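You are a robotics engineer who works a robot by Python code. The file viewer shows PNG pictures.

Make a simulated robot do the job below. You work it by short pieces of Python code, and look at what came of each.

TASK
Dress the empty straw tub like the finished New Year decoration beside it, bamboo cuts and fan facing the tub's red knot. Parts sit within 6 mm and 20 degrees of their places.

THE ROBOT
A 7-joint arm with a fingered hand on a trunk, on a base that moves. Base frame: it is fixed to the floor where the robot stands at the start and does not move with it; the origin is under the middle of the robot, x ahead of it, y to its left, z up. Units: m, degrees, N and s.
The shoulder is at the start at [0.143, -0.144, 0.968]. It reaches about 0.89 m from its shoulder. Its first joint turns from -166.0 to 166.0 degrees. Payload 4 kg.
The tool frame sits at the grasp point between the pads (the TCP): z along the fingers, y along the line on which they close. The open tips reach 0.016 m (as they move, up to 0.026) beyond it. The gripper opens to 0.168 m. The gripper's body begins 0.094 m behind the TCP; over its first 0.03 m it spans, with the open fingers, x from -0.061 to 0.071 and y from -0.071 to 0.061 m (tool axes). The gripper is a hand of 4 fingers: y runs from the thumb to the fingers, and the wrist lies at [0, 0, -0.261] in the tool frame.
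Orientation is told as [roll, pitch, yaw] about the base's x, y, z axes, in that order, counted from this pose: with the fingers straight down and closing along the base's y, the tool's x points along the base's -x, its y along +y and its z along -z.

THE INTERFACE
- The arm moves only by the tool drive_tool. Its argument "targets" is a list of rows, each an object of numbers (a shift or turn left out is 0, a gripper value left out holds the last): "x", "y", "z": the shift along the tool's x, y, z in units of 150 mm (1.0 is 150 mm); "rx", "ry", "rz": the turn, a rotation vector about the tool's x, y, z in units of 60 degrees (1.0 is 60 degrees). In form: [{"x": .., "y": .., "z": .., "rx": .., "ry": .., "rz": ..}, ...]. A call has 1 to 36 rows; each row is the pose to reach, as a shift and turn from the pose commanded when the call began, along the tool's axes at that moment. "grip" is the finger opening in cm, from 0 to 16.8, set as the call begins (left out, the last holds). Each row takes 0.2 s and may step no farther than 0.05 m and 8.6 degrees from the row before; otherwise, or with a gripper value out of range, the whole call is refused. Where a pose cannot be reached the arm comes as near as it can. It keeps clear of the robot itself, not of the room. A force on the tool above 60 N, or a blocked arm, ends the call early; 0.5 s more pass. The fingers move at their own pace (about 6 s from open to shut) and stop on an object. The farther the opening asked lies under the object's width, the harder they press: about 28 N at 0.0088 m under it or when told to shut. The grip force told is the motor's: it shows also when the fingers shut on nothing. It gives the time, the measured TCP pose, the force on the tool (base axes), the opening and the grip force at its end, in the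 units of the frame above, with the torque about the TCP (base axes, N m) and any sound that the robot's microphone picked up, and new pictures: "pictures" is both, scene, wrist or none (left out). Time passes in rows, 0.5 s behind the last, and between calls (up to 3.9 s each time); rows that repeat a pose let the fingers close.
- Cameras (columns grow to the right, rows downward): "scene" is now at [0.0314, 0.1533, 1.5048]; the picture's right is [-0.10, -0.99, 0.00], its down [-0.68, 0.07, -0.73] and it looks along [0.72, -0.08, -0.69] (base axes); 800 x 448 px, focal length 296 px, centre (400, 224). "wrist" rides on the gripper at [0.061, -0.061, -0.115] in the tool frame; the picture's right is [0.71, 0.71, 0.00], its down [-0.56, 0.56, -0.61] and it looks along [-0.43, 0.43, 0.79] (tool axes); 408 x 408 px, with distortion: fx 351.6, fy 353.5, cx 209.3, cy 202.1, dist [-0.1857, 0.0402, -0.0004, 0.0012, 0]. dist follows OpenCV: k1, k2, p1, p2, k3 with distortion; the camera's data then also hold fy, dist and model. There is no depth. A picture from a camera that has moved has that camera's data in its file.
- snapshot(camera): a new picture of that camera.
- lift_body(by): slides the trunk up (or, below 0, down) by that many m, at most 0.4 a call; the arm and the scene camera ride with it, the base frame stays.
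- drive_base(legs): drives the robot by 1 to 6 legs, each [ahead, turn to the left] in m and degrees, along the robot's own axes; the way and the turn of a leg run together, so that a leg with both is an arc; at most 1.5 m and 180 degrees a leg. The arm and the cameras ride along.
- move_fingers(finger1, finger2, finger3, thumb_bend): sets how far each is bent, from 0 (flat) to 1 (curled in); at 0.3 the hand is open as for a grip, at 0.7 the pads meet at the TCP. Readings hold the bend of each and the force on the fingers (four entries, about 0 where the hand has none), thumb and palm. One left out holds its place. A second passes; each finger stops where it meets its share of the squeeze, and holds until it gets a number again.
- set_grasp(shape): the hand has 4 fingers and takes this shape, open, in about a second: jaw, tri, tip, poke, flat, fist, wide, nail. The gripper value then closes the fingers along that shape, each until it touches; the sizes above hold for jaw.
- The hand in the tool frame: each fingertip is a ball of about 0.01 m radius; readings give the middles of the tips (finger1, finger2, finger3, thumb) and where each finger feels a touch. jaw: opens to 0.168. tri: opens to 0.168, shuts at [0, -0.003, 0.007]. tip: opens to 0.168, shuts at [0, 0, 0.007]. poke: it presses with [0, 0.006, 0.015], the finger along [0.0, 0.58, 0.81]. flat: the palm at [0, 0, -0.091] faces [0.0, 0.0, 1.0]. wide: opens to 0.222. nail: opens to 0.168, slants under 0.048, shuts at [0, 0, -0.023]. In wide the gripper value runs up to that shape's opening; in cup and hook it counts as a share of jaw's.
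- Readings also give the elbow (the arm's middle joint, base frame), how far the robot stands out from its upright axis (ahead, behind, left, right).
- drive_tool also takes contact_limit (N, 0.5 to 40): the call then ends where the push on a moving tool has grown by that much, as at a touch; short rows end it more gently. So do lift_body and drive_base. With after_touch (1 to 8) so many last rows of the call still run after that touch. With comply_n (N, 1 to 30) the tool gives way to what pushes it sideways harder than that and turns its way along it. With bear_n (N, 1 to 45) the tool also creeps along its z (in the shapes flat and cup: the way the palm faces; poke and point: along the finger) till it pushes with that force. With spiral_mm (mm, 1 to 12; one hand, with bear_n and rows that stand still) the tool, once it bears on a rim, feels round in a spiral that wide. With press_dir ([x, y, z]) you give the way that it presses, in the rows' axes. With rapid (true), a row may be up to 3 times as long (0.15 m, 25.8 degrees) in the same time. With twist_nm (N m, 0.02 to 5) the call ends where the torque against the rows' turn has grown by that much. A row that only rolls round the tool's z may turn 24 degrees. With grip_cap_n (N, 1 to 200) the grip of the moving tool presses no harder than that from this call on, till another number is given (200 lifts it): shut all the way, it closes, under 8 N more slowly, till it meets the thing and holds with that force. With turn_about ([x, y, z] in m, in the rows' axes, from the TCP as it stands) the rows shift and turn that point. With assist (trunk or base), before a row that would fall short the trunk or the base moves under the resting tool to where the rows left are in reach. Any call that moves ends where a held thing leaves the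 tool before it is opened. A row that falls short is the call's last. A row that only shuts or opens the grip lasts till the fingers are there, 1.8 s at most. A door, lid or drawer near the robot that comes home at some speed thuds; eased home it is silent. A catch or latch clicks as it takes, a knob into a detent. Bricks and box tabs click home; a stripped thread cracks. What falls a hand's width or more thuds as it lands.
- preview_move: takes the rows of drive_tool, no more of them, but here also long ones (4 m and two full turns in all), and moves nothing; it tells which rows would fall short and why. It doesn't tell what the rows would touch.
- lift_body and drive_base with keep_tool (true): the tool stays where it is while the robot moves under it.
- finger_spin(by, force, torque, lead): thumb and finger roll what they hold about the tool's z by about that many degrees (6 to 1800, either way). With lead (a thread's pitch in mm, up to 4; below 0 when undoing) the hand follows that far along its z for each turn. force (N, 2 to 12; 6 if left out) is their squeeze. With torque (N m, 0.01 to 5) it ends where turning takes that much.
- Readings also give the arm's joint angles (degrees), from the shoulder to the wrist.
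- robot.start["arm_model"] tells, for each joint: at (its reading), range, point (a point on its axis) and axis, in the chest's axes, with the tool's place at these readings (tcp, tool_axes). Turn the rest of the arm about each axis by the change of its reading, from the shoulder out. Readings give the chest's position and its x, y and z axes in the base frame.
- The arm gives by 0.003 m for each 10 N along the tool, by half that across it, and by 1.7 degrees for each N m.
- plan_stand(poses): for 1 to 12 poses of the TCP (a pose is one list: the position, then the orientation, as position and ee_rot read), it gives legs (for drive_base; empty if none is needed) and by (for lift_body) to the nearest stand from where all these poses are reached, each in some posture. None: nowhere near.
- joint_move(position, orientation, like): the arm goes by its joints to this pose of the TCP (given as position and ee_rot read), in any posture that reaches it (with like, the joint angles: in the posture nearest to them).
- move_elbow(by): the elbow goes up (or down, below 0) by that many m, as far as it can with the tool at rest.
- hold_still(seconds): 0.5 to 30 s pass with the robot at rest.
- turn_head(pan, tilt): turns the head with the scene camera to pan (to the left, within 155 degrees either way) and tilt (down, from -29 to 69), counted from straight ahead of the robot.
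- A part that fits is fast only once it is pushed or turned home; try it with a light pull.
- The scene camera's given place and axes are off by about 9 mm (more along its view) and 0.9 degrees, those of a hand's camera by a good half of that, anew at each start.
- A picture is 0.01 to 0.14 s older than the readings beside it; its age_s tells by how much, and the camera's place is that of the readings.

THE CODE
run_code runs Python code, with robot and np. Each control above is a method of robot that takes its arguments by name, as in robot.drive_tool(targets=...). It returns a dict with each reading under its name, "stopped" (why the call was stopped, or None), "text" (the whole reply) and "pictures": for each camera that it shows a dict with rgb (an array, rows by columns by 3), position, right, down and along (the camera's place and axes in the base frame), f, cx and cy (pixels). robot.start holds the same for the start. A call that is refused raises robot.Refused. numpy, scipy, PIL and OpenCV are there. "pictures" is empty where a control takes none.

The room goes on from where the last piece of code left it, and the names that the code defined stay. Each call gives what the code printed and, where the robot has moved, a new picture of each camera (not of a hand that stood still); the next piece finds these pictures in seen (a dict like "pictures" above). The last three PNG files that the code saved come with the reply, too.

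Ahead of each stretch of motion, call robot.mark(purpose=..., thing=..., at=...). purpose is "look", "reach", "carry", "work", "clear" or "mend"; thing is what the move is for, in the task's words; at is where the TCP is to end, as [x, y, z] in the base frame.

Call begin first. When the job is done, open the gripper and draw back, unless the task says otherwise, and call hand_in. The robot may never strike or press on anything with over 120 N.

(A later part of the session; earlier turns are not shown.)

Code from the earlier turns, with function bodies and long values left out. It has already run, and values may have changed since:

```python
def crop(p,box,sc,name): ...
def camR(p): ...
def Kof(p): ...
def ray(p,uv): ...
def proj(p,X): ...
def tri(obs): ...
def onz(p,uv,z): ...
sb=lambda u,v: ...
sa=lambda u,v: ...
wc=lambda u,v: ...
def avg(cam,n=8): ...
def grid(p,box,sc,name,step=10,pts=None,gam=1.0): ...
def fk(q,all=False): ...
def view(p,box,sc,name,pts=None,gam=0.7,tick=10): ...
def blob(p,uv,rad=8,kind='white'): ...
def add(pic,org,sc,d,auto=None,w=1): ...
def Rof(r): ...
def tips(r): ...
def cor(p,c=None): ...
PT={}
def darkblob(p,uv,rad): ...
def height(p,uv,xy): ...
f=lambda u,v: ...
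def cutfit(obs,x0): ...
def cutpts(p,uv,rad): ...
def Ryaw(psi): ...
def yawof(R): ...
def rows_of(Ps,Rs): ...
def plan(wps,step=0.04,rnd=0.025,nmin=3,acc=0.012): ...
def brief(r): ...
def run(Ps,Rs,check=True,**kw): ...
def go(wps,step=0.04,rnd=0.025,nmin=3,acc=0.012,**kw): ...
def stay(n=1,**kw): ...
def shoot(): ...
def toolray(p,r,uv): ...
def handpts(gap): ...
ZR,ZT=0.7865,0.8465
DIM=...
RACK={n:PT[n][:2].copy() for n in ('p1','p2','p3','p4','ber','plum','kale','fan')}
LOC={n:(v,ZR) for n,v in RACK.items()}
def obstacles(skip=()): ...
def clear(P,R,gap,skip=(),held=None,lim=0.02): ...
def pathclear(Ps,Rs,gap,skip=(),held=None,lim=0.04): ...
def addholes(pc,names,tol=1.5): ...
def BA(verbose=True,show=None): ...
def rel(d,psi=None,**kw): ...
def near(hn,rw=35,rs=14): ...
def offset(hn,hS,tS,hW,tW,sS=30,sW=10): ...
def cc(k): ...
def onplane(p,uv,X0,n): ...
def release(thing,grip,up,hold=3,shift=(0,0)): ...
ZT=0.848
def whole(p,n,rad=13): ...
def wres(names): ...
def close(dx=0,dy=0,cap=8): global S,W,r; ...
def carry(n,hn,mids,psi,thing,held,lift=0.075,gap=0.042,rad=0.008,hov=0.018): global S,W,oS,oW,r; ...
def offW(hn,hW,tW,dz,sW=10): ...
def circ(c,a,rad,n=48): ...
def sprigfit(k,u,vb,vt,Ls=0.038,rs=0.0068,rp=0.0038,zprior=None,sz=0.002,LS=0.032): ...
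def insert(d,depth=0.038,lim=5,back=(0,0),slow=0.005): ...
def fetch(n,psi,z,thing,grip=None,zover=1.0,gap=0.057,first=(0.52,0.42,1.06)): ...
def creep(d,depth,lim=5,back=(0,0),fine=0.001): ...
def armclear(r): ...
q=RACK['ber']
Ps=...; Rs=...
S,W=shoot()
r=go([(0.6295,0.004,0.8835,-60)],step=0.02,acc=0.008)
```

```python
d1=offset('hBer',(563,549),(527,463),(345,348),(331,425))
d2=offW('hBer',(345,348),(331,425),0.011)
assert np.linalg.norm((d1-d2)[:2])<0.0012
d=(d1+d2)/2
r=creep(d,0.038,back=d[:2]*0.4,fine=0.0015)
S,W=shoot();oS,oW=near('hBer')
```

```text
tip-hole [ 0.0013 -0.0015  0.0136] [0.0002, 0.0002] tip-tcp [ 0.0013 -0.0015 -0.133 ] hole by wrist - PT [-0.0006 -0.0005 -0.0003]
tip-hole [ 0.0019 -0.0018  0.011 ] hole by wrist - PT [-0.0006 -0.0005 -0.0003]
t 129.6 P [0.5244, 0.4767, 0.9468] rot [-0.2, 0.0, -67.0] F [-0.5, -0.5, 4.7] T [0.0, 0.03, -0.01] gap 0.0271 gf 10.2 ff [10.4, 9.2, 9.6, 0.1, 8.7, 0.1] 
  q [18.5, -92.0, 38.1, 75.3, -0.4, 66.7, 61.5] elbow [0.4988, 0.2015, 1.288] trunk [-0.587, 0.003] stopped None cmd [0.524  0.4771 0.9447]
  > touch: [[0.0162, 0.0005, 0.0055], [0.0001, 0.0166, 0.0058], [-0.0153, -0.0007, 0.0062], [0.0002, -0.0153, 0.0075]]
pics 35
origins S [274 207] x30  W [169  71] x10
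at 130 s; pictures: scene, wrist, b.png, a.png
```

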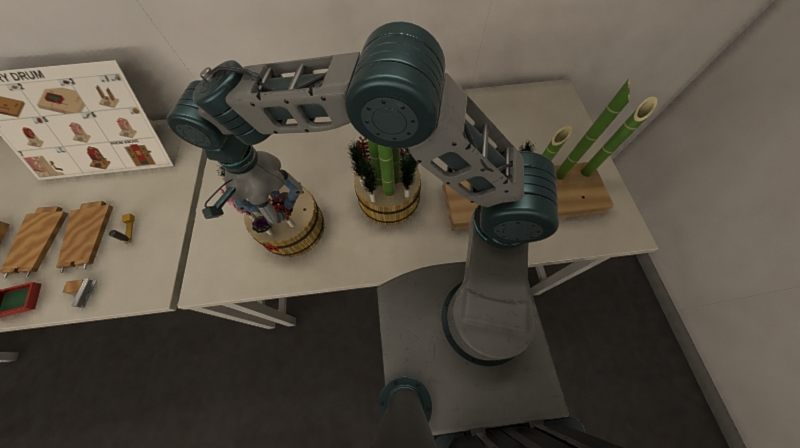

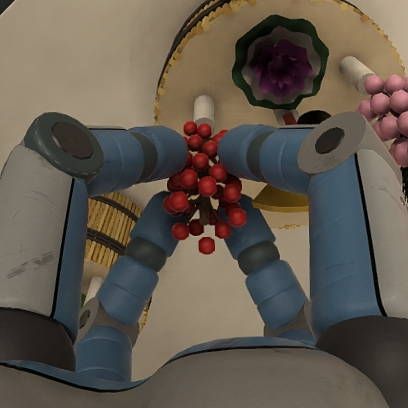

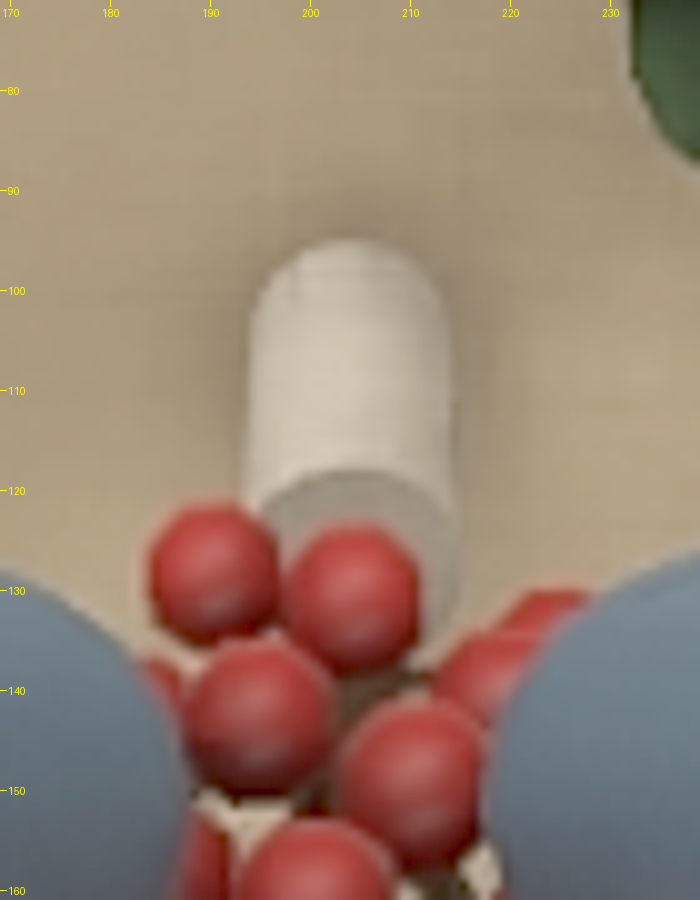

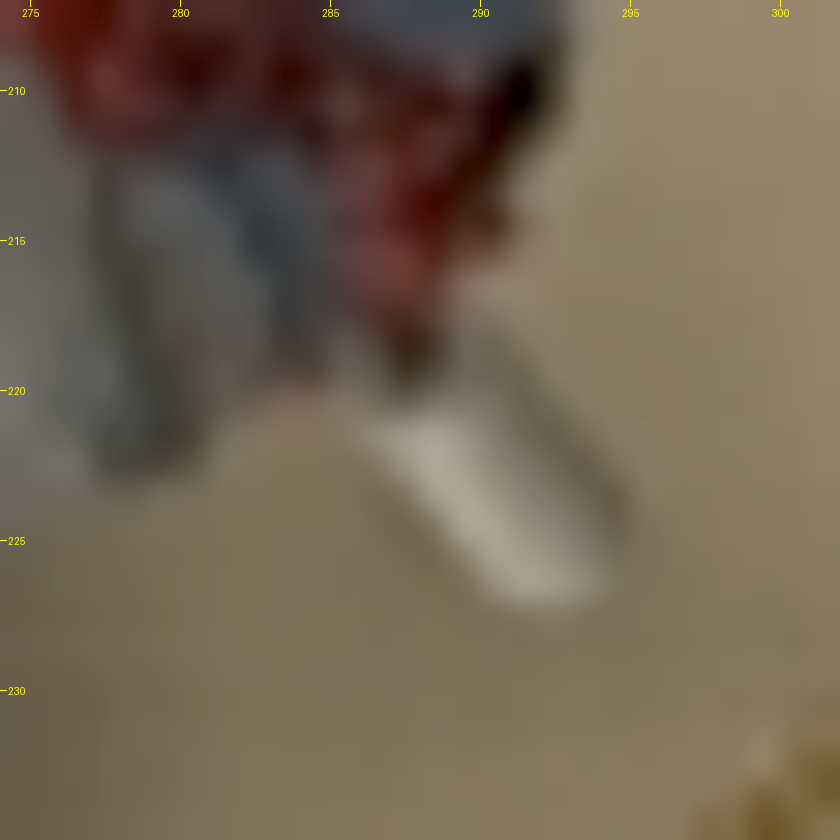

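```python
r=release('red berry sprig',4.6,0.075)
LOC['ber']=(PT['hBer'][:2],ZT)
r=fetch('p2',-40,0.914,'pine sprig',grip=5.7,first=(0.515,0.38,1.04))
S,W=shoot();view(W,(60,40,350,330),3,'c.png',tick=20,pts=proj(cor(W),[tips(r).mean(0),(*RACK['p2'],ZR)]),gam=0.5)
view(S,(205,135,335,265),7,'a.png')
```

```text
t 132.8 P [0.5243, 0.4776, 1.0206] rot [-0.2, 0.0, -67.0] F [0.1, 0.0, -0.1] T [0.0, -0.04, 0.0] gap 0.0467 gf 0.0 ff [0.0, 0.0, 0.0, 0.0, 0.1, 0.1] 
  q [14.4, -87.9, 31.4, 71.2, -0.7, 77.4, 61.8] elbow [0.4987, 0.1915, 1.3118] trunk [-0.588, 0.002] stopped None cmd [0.524  0.4771 1.0197]
23 {'ber': 0.0336, 'p2': 0.0045, 'p3': 0.0142}
t 137.9 P [0.7171, -0.0184, 0.9146] rot [-0.2, 0.0, -40.1] F [-0.3, 0.1, -0.6] T [0.01, -0.02, 0.01] gap 0.0574 gf 0.0 ff [0.1, 0.1, 0.0, 0.0, 0.0, 0.1] 
  q [69.9, -74.9, 14.3, 120.0, 0.1, 45.9, -34.2] elbow [0.496, -0.078, 1.3506] trunk [-0.588, 0.002] stopped None cmd [ 0.7164 -0.0187  0.914 ]
pics 36
at 138 s; pictures: scene, wrist, c.png, a.png
```

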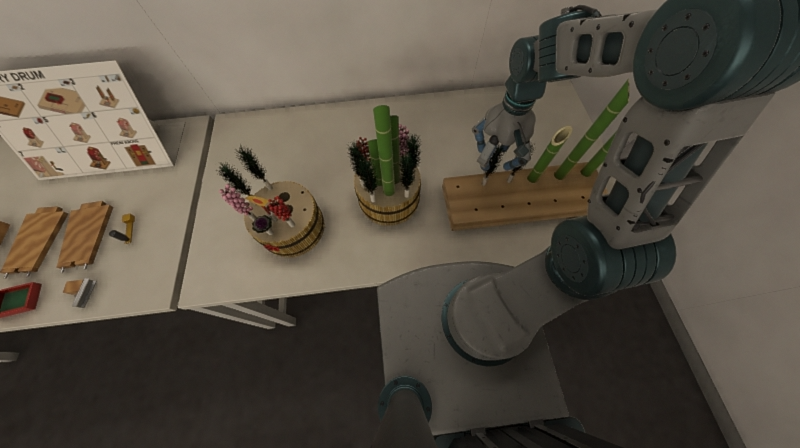

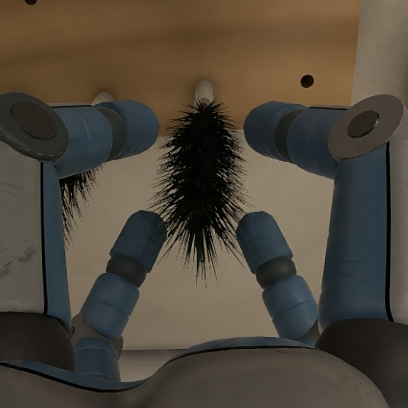

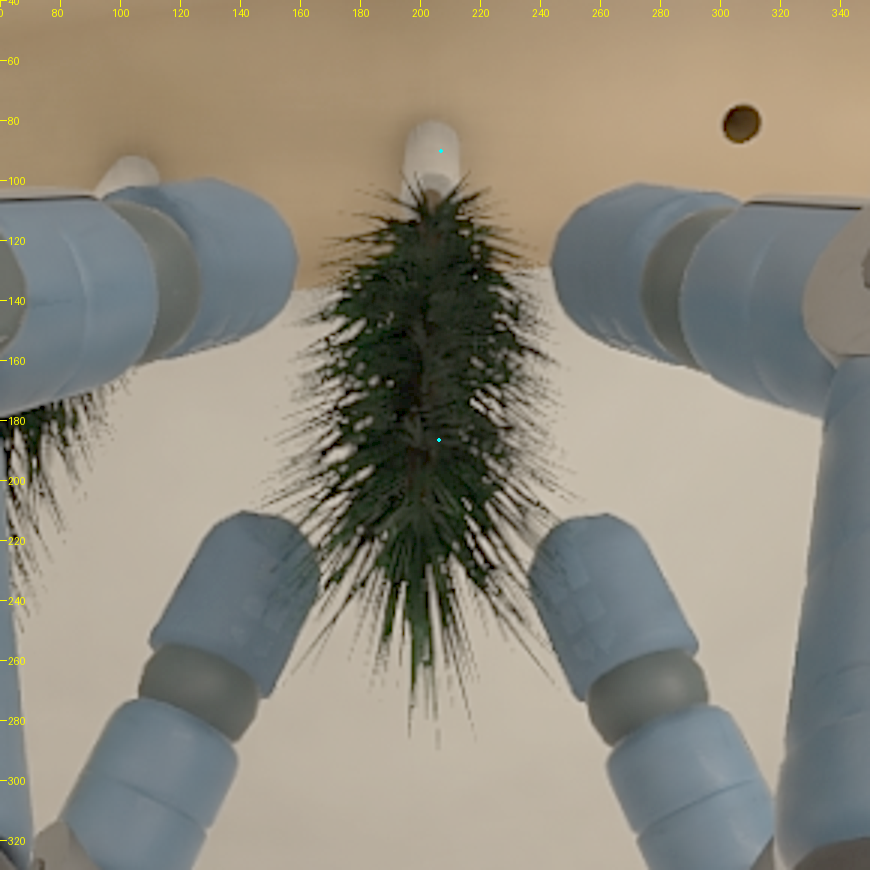

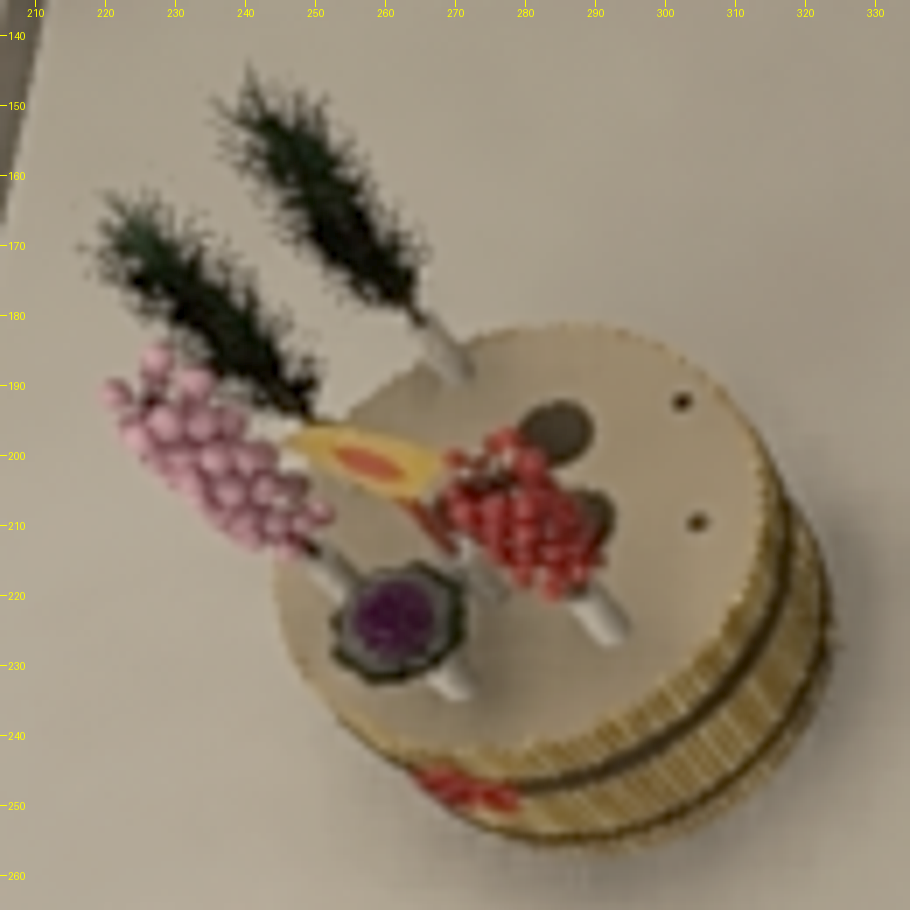

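```python
close(0,-0.0004,cap=10)
assert 0.037<r['finger_gap']<0.045 and min(np.array(r['finger forces'])[[0,1,2,4]])>3
carry('p2','hR',[(0.58,0.06,1.05),(0.505,0.21,1.07),(0.55,0.385,1.07)],-80,'pine sprig',0.166,hov=0.010)
print(armclear(r))
```

```text
t 139.3 P [0.7161, -0.0178, 0.9166] rot [-0.1, 0.0, -40.1] F [-0.4, 0.2, -0.1] T [-0.02, -0.03, -0.03] gap 0.0417 gf 9.5 ff [8.2, 8.0, 8.1, 0.0, 8.1, 0.0] 
  q [69.9, -74.9, 14.1, 120.0, 0.1, 46.0, -34.2] elbow [0.4958, -0.0834, 1.3512] trunk [-0.588, 0.002] stopped None cmd [ 0.7164 -0.0191  0.914 ]
  > touch: [[0.0219, 0.001, 0.0061], [-0.0009, 0.0239, 0.0065], [-0.0223, -0.0011, 0.0059], [0.0012, -0.0214, 0.0066]]
pics 37
[[0.029, 0.0003, 0.0057], [0.0, 0.0303, 0.0063], [-0.0302, -0.0001, 0.0061], [-0.0003, -0.0273, 0.0058]]
23 {'p3': 0.0153, 'model': 0.0362, 'ber': 0.0257} {'p3': 0.0153, 'model': 0.0362, 'ber': 0.0102, 'fan': 0.0269}
t 144.4 P [0.5717, 0.4552, 1.0256] rot [0.2, -0.2, -79.7] F [0.1, 0.3, -0.1] T [-0.02, -0.03, -0.01] gap 0.0417 gf 10.0 ff [8.5, 8.0, 8.6, 0.1, 8.0, 0.1] 
  q [18.3, -86.1, 30.7, 71.7, 0.9, 77.7, 67.4] elbow [0.5135, 0.1754, 1.3122] trunk [-0.588, 0.002] stopped None cmd [0.5703 0.4555 1.024 ]
  > touch: [[0.0222, 0.0012, 0.0065], [-0.0015, 0.0243, 0.0064], [-0.0229, -0.0016, 0.0062], [0.001, -0.0214, 0.006]]
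pics 38
origins S [286 191] x30  W [170  32] x10
{'tall': 0.363, 'model': 0.178}
at 144 s; pictures: scene, wrist, c.png, b.png, a.png
```

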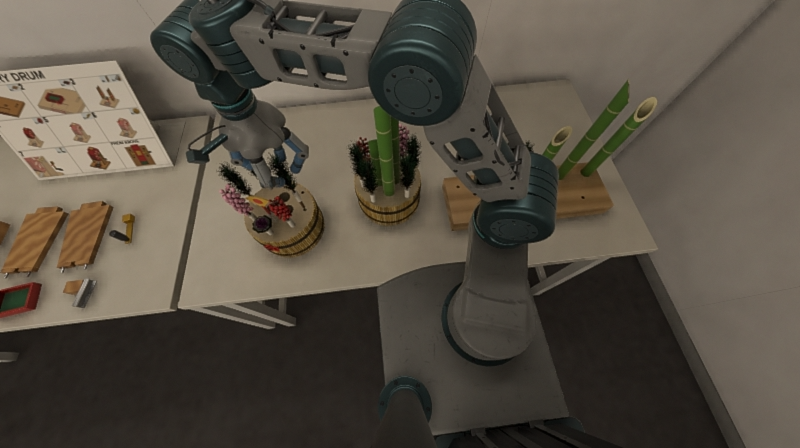

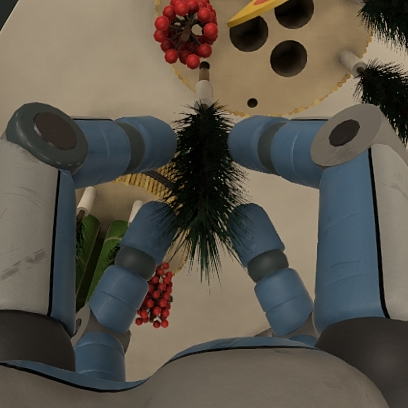

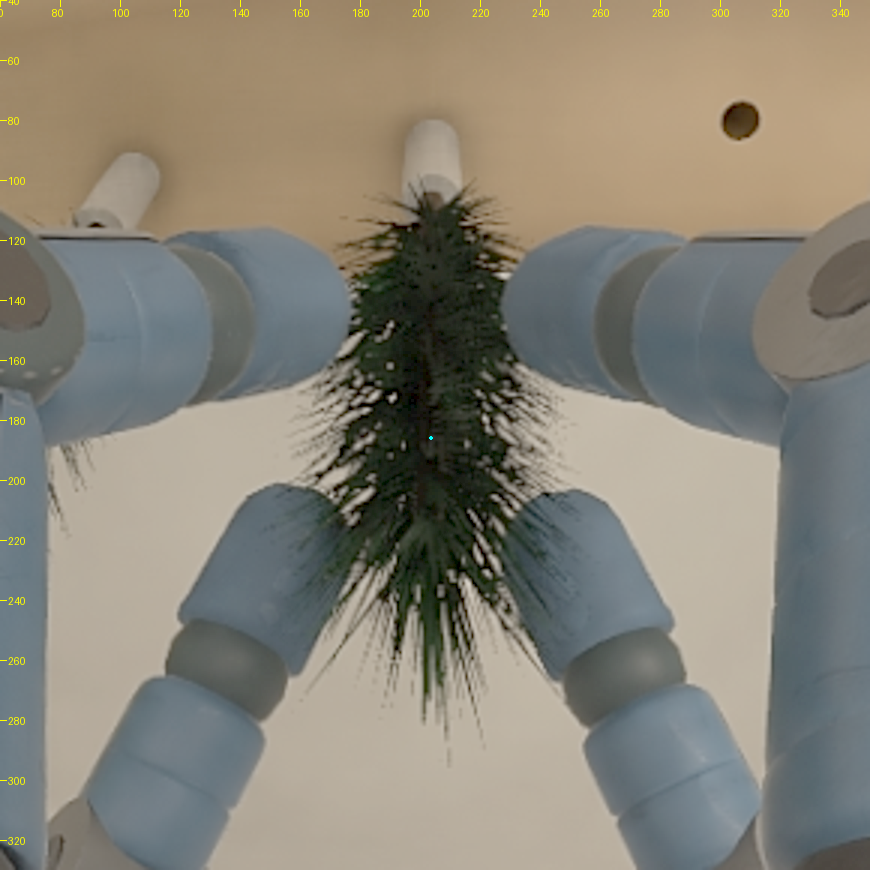

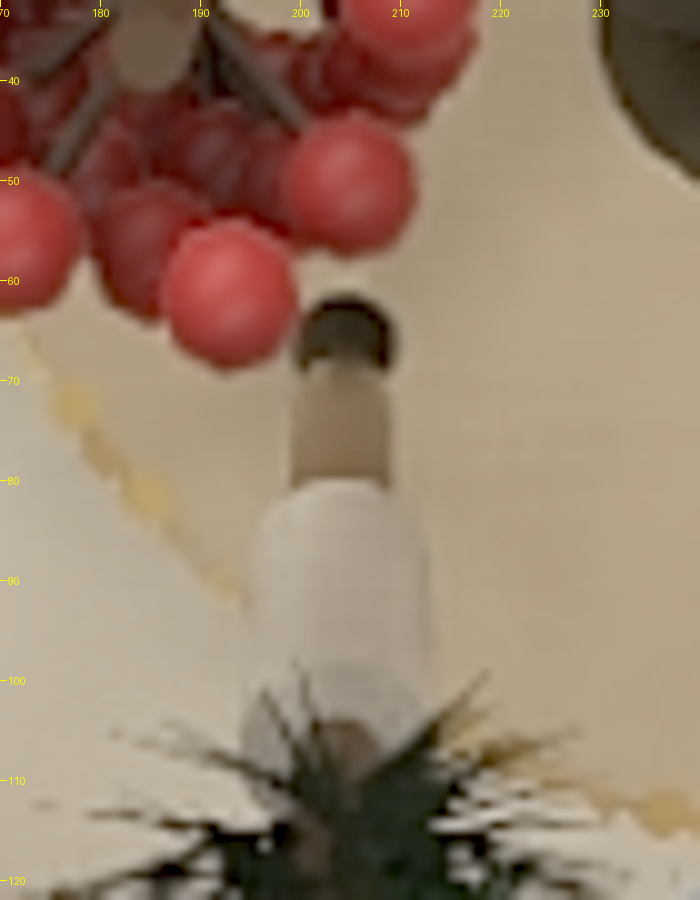

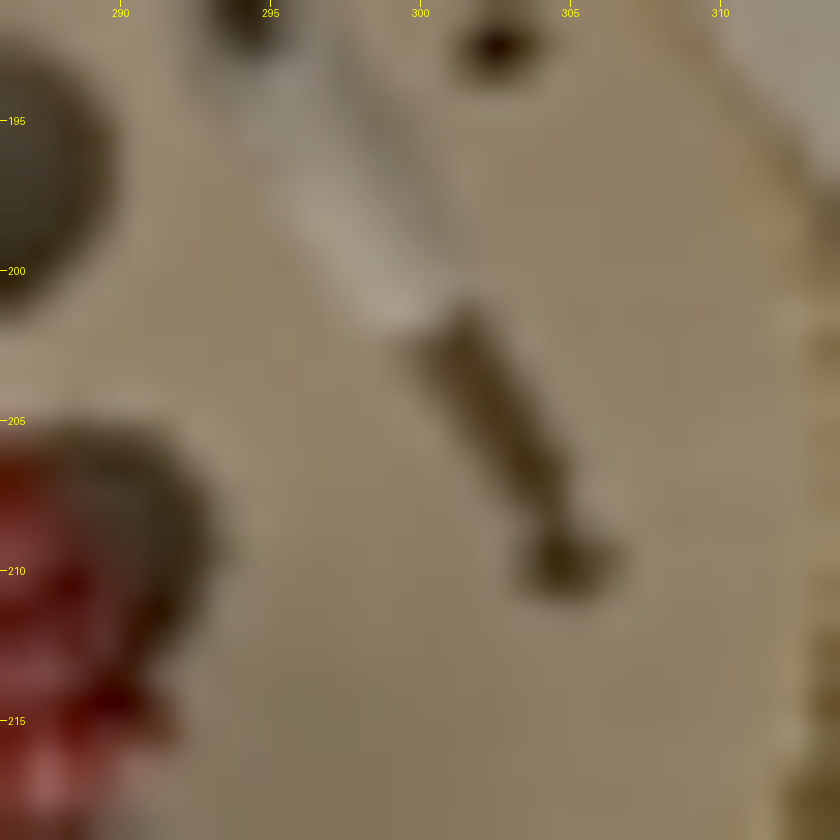

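```python
d1=offset('hR',(568,563),(538,476),(345,344),(342,408))
d2=offW('hR',(345,344),(342,408),0.0105)
assert np.linalg.norm((d1-d2)[:2])<0.0012
d=(d1+d2)/2
r=creep(d,0.0375,back=d[:2]*0.4,fine=0.0015)
S,W=shoot();oS,oW=near('hR')
```

```text
tip-hole [ 0.0014 -0.0011  0.0127] [0.0002, 0.0002] tip-tcp [ 0.0014 -0.0011 -0.1629] hole by wrist - PT [-0.0013 -0.0005 -0.0004]
tip-hole [ 0.0018 -0.0014  0.0105] hole by wrist - PT [-0.0013 -0.0005 -0.0004]
t 148.0 P [0.5704, 0.4575, 0.9773] rot [0.2, -0.2, -79.7] F [-0.8, 0.0, 1.2] T [-0.05, 0.04, -0.04] gap 0.0415 gf 10.2 ff [8.7, 8.4, 8.4, 0.0, 8.0, 0.0] 
  q [19.9, -87.8, 34.2, 75.8, 0.5, 70.1, 67.9] elbow [0.5147, 0.1806, 1.3028] trunk [-0.588, 0.002] stopped None cmd [0.5693 0.4563 0.9749]
  > touch: [[0.0229, 0.0003, 0.0058], [-0.0008, 0.023, 0.006], [-0.0227, -0.0005, 0.0065], [0.0013, -0.0212, 0.0061]]
pics 39
origins S [286 191] x30  W [167  54] x10
at 148 s; pictures: scene, wrist, b.png, a.png
```

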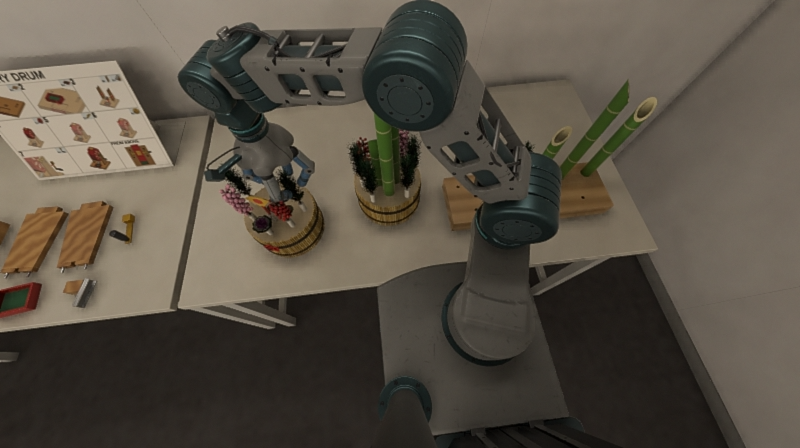

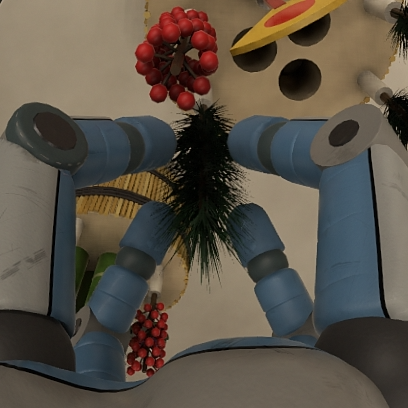

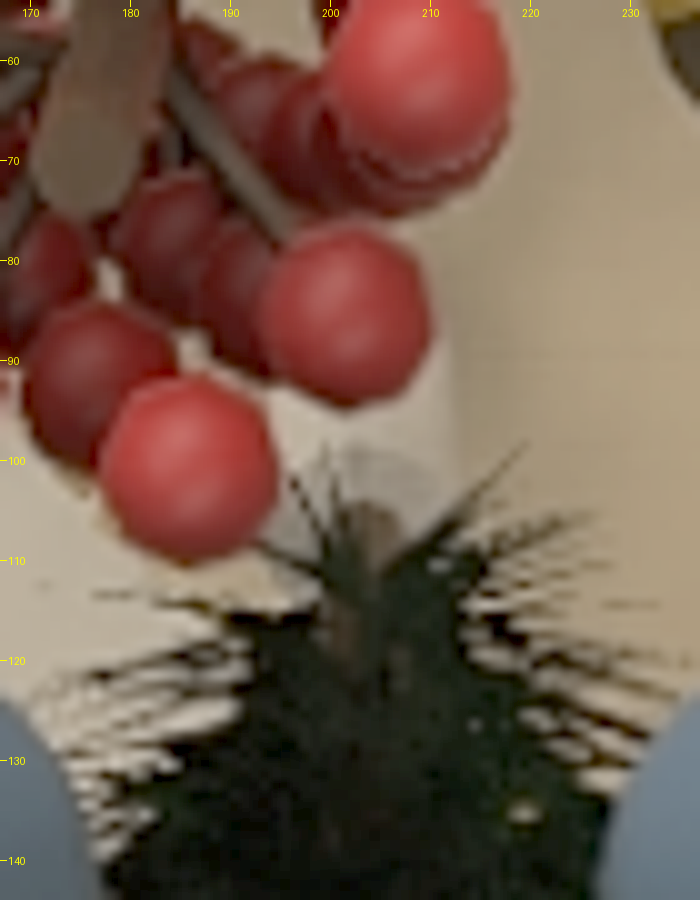

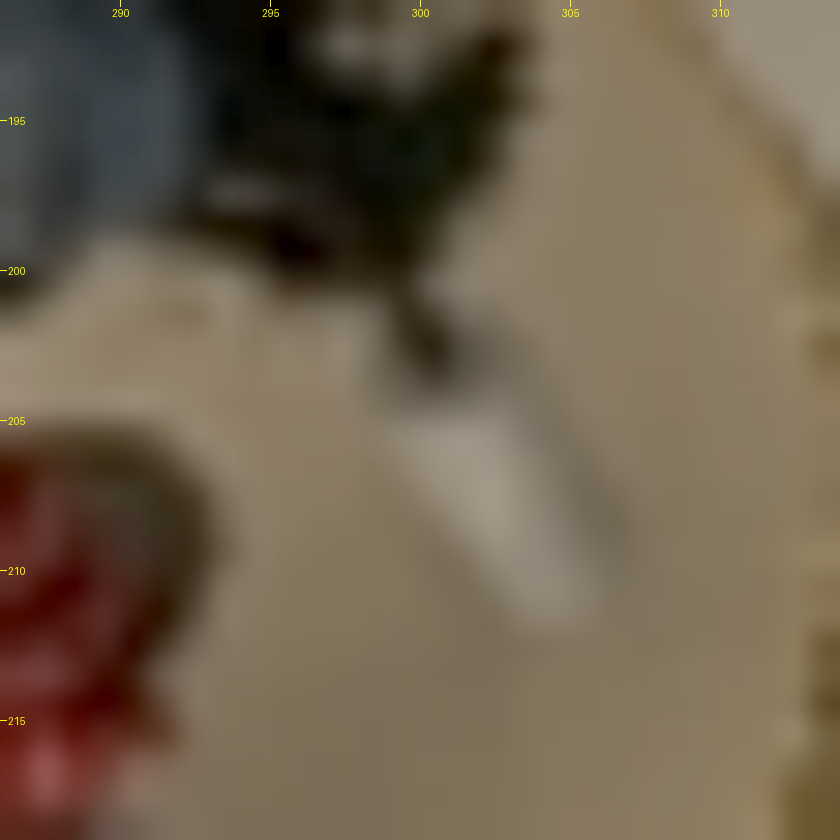

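```python
r=release('pine sprig',5.6,0.07)
LOC['p2']=(PT['hR'][:2],ZT)
r=fetch('p3',-120,0.914,'pine sprig',first=(0.525,0.36,1.055))
S,W=shoot();view(W,(0,0,408,408),3,'c.png',tick=20,pts=proj(cor(W),[tips(r).mean(0),(*RACK['p3'],ZR)]),gam=0.5)
view(S,(510,70,670,200),7,'a.png')
```

```text
t 150.9 P [0.5693, 0.4568, 1.0454] rot [0.2, -0.2, -79.7] F [-0.2, 0.3, -0.3] T [0.01, 0.02, -0.01] gap 0.057 gf 0.1 ff [0.0, 0.0, 0.1, 0.0, 0.0, 0.0] 
  q [15.6, -83.6, 28.4, 71.1, 1.1, 80.6, 67.3] elbow [0.5091, 0.1729, 1.3177] trunk [-0.588, 0.002] stopped None cmd [0.5693 0.4563 1.0449]
25 {'p2': 0.0264, 'model': 0.0279, 'short': 0.0196, 'p3': 0.0045}
t 156.2 P [0.733, -0.0928, 0.9161] rot [0.0, -0.2, -119.8] F [1.1, -1.1, 0.2] T [0.01, 0.02, -0.01] gap 0.057 gf 0.1 ff [0.0, 0.0, 0.0, 0.0, 0.0, 0.0] 
  q [75.0, -67.9, 17.0, 115.5, 0.1, 47.7, 33.4] elbow [0.4989, -0.106, 1.3455] trunk [-0.588, 0.002] stopped None cmd [ 0.7312 -0.0923  0.914 ]
pics 40
at 156 s; pictures: scene, wrist, c.png, a.png
```

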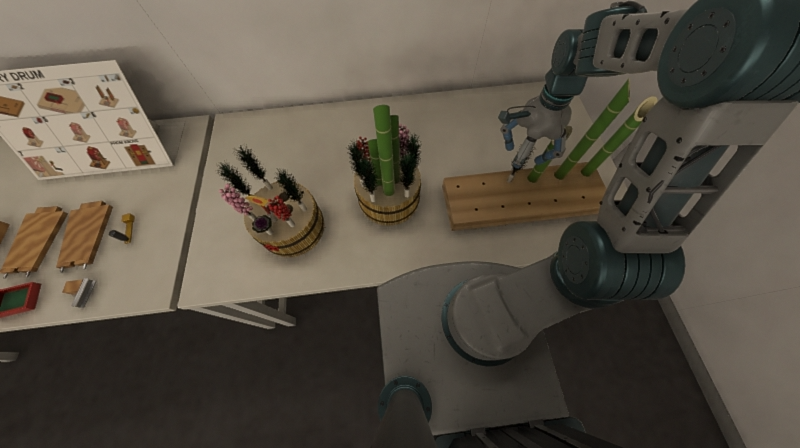

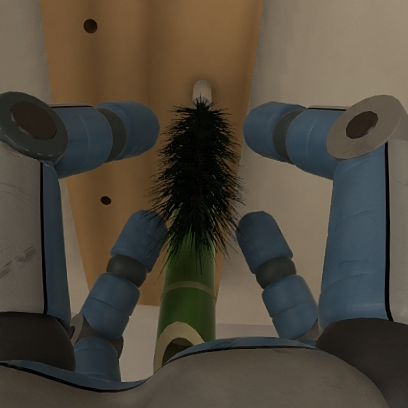

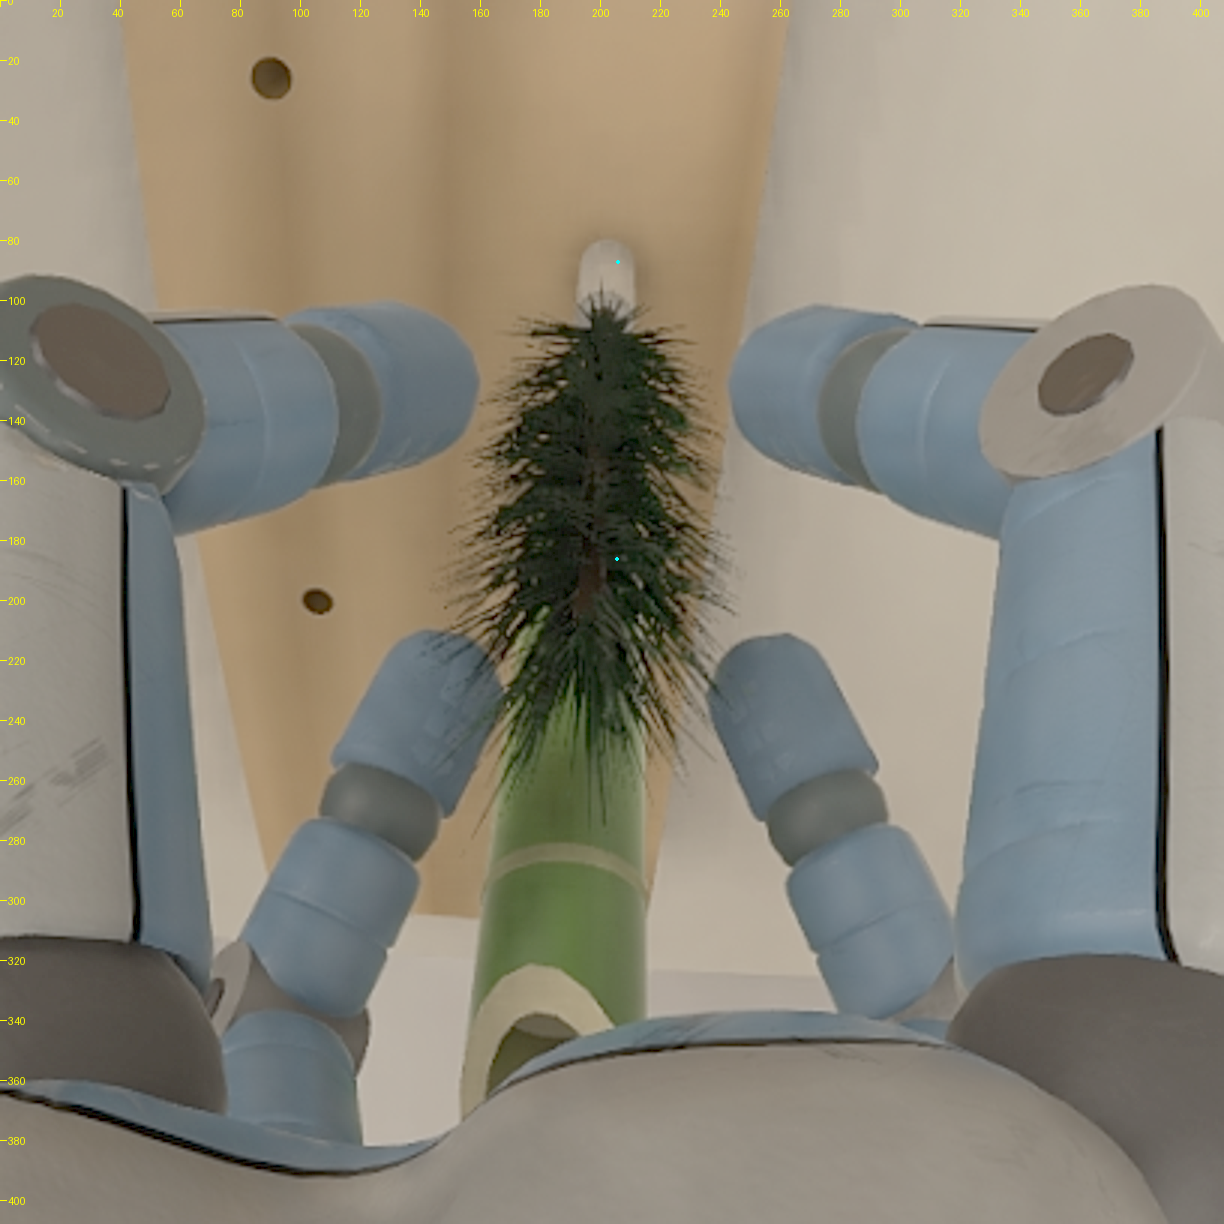

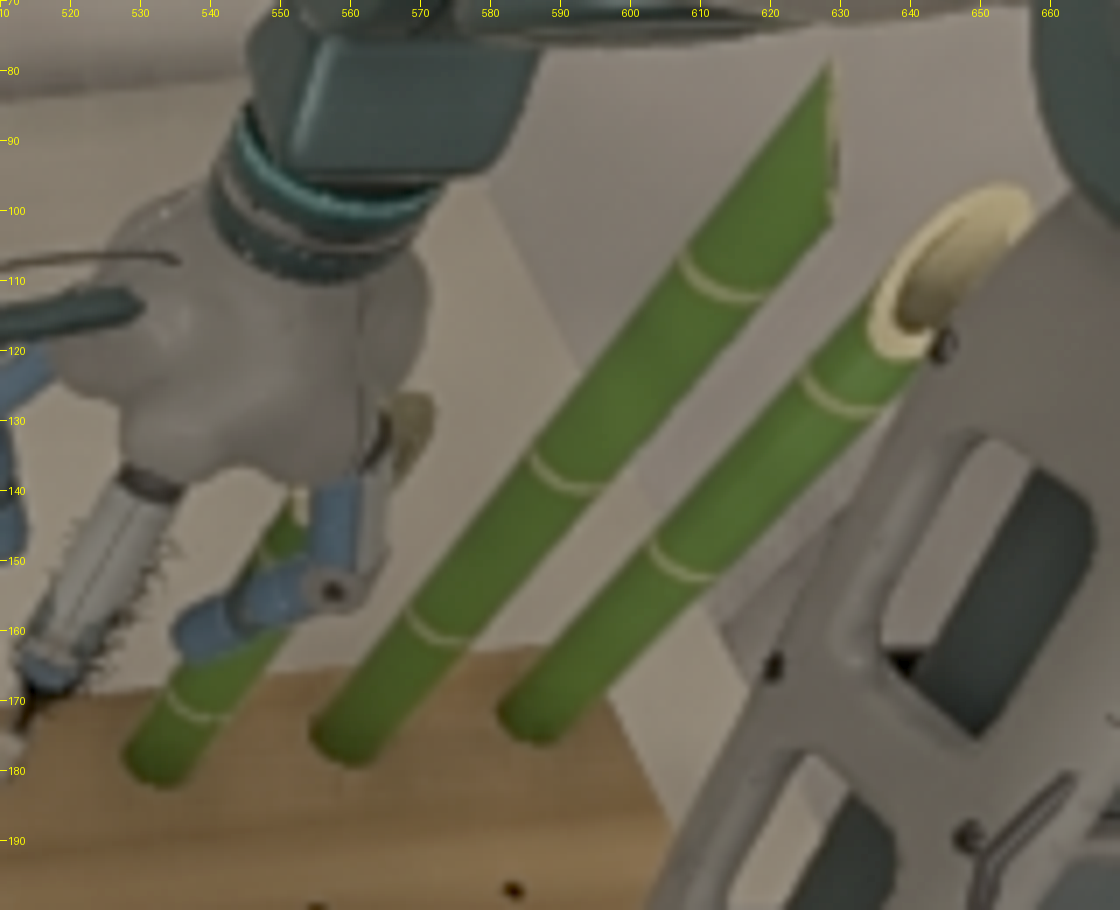

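```python
close(-0.0013,-0.0003,cap=10)
assert 0.037<r['finger_gap']<0.045 and min(np.array(r['finger forces'])[[0,1,2,4]])>3
carry('p3','hBR',[(0.57,0.03,1.05),(0.505,0.21,1.07),(0.55,0.365,1.07),(0.632,0.425,1.07)],-116.4,'pine sprig',0.166,hov=0.010)
print(armclear(r))
```

```text
t 157.8 P [0.7314, -0.0926, 0.9169] rot [0.0, -0.1, -119.8] F [0.1, 0.4, -0.8] T [-0.04, 0.01, -0.02] gap 0.0429 gf 9.6 ff [9.3, 7.5, 9.2, 0.1, 8.3, 0.1] 
  q [75.1, -68.0, 16.8, 115.7, 0.1, 47.5, 33.4] elbow [0.4966, -0.1062, 1.3455] trunk [-0.588, 0.002] stopped None cmd [ 0.7299 -0.0926  0.914 ]
  > touch: [[0.0211, -0.0005, 0.0068], [-0.0005, 0.022, 0.0057], [-0.0228, 0.0, 0.0056], [-0.0002, -0.0218, 0.0058]]
pics 41
[[0.0288, 0.0002, 0.0068], [0.0002, 0.029, 0.0057], [-0.0299, 0.001, 0.0059], [-0.0003, -0.0288, 0.0065]]
26 {'short': 0.02, 'model': 0.0255, 'p2': 0.0162, 'p4': 0.0344} {'short': 0.02, 'model': 0.0255, 'p2': 0.0061, 'p4': 0.0344}
t 163.5 P [0.6221, 0.4715, 1.0255] rot [0.0, -0.2, -116.5] F [-0.6, 1.0, -1.0] T [-0.02, -0.01, -0.03] gap 0.0428 gf 9.9 ff [10.0, 7.7, 9.7, 0.0, 8.1, 0.0] 
  q [14.0, -75.6, 35.2, 64.5, 0.0, 80.4, 98.9] elbow [0.5341, 0.1966, 1.2967] trunk [-0.588, 0.002] stopped None cmd [0.6208 0.4725 1.024 ]
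  > touch: [[0.0221, -0.0001, 0.0065], [-0.0001, 0.0224, 0.0053], [-0.0234, 0.0004, 0.0068], [-0.0002, -0.0222, 0.0061]]
pics 42
origins S [284 174] x30  W [170  30] x10
{'tall': 0.37, 'model': 0.154}
at 164 s; pictures: scene, wrist, c.png, b.png, a.png
```

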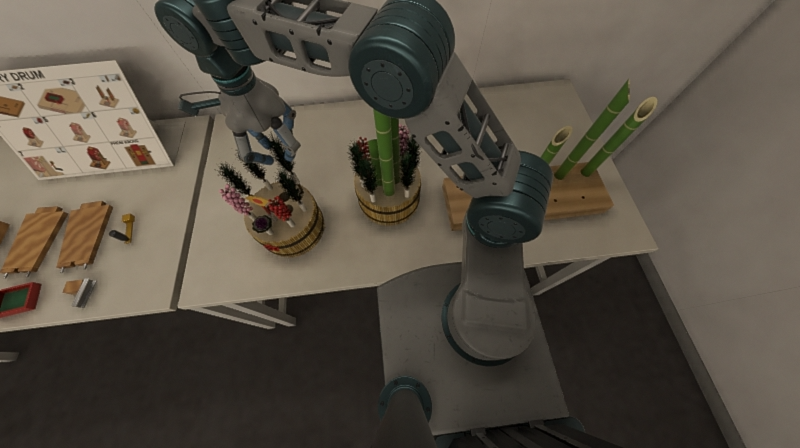

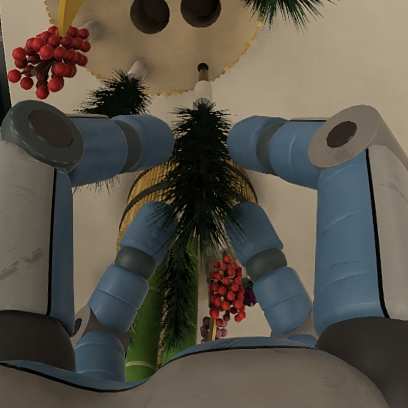

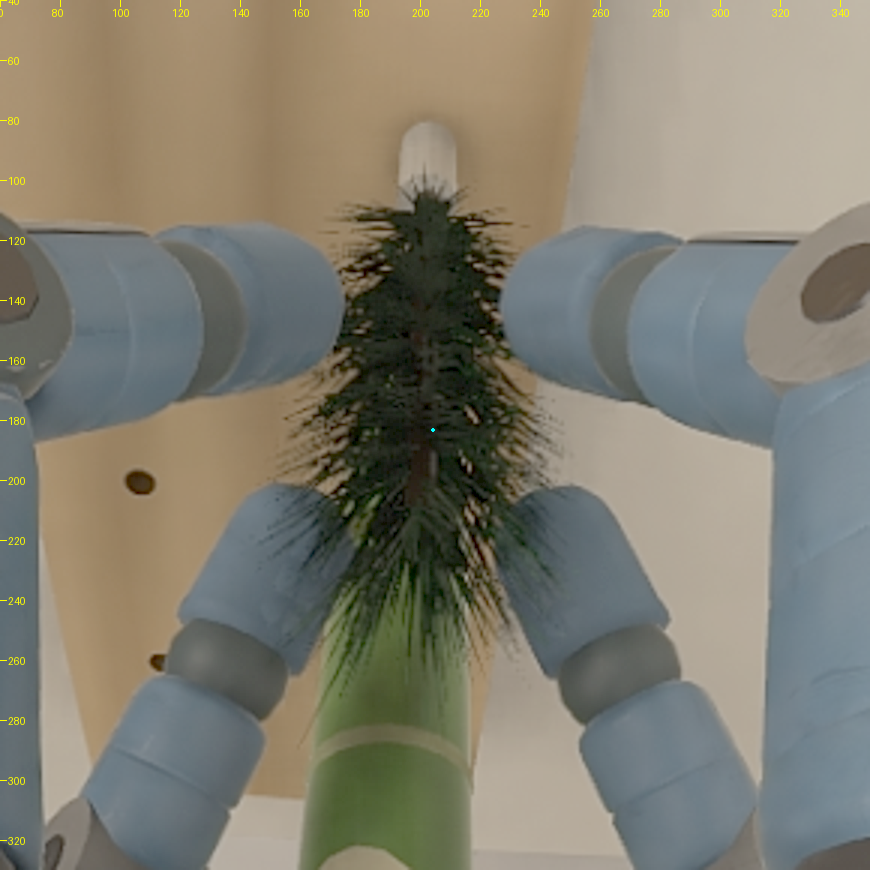

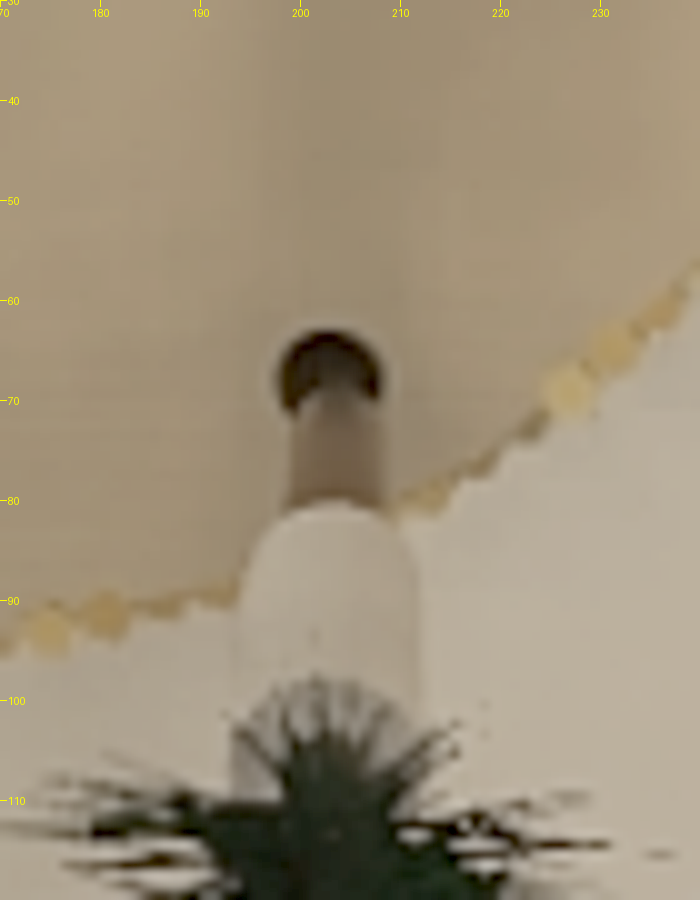

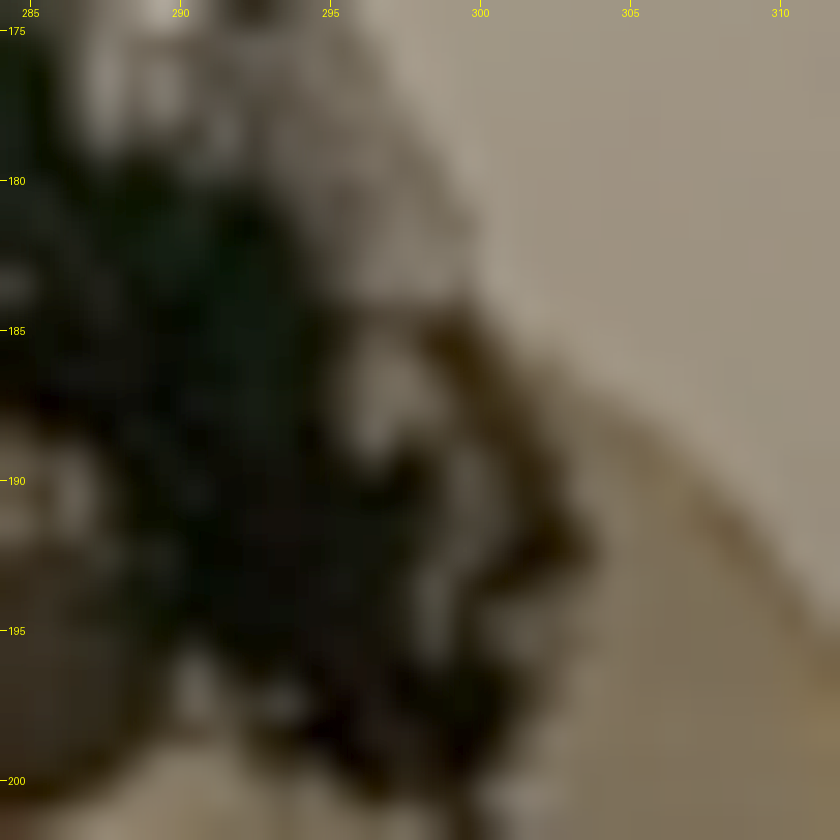

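```python
d=offW('hBR',(329,380),(336,428),0.0112)
r=creep(d,0.0378,back=d[:2]*0.4,fine=0.0015)
S,W=shoot();oS,oW=near('hBR');view(W,(100,140,320,400),4,'c.png',tick=20,gam=0.55)
```

```text
tip-hole [ 0.0009 -0.0005  0.0112] hole by wrist - PT [-0.001  -0.0026 -0.0003]
t 167.4 P [0.6211, 0.4729, 0.9764] rot [0.0, -0.1, -116.5] F [-0.5, 0.6, 1.6] T [-0.01, 0.04, 0.01] gap 0.0431 gf 10.1 ff [10.5, 7.5, 10.1, 0.1, 8.5, 0.0] 
  q [16.0, -77.9, 38.2, 68.9, -0.1, 73.0, 99.2] elbow [0.5335, 0.2044, 1.2851] trunk [-0.589, 0.001] stopped stopped in row 15: the force on the tool changed by as much as was asked; the commanded pose now lies on the row's line, as far along as the tool got cmd [0.6211 0.4729 0.9764]
  > touch: [[0.022, -0.0006, 0.0071], [0.0002, 0.022, 0.006], [-0.0231, 0.0002, 0.0064], [-0.0004, -0.0215, 0.0061]]
  > stopped in row 15: the force on the tool changed by as much as was asked; the commanded pose now lies on the row's line, as far along as the tool got
pics 43
origins S [284 174] x30  W [172  51] x10
at 167 s; pictures: scene, wrist, b.png, a.png, c.png
```

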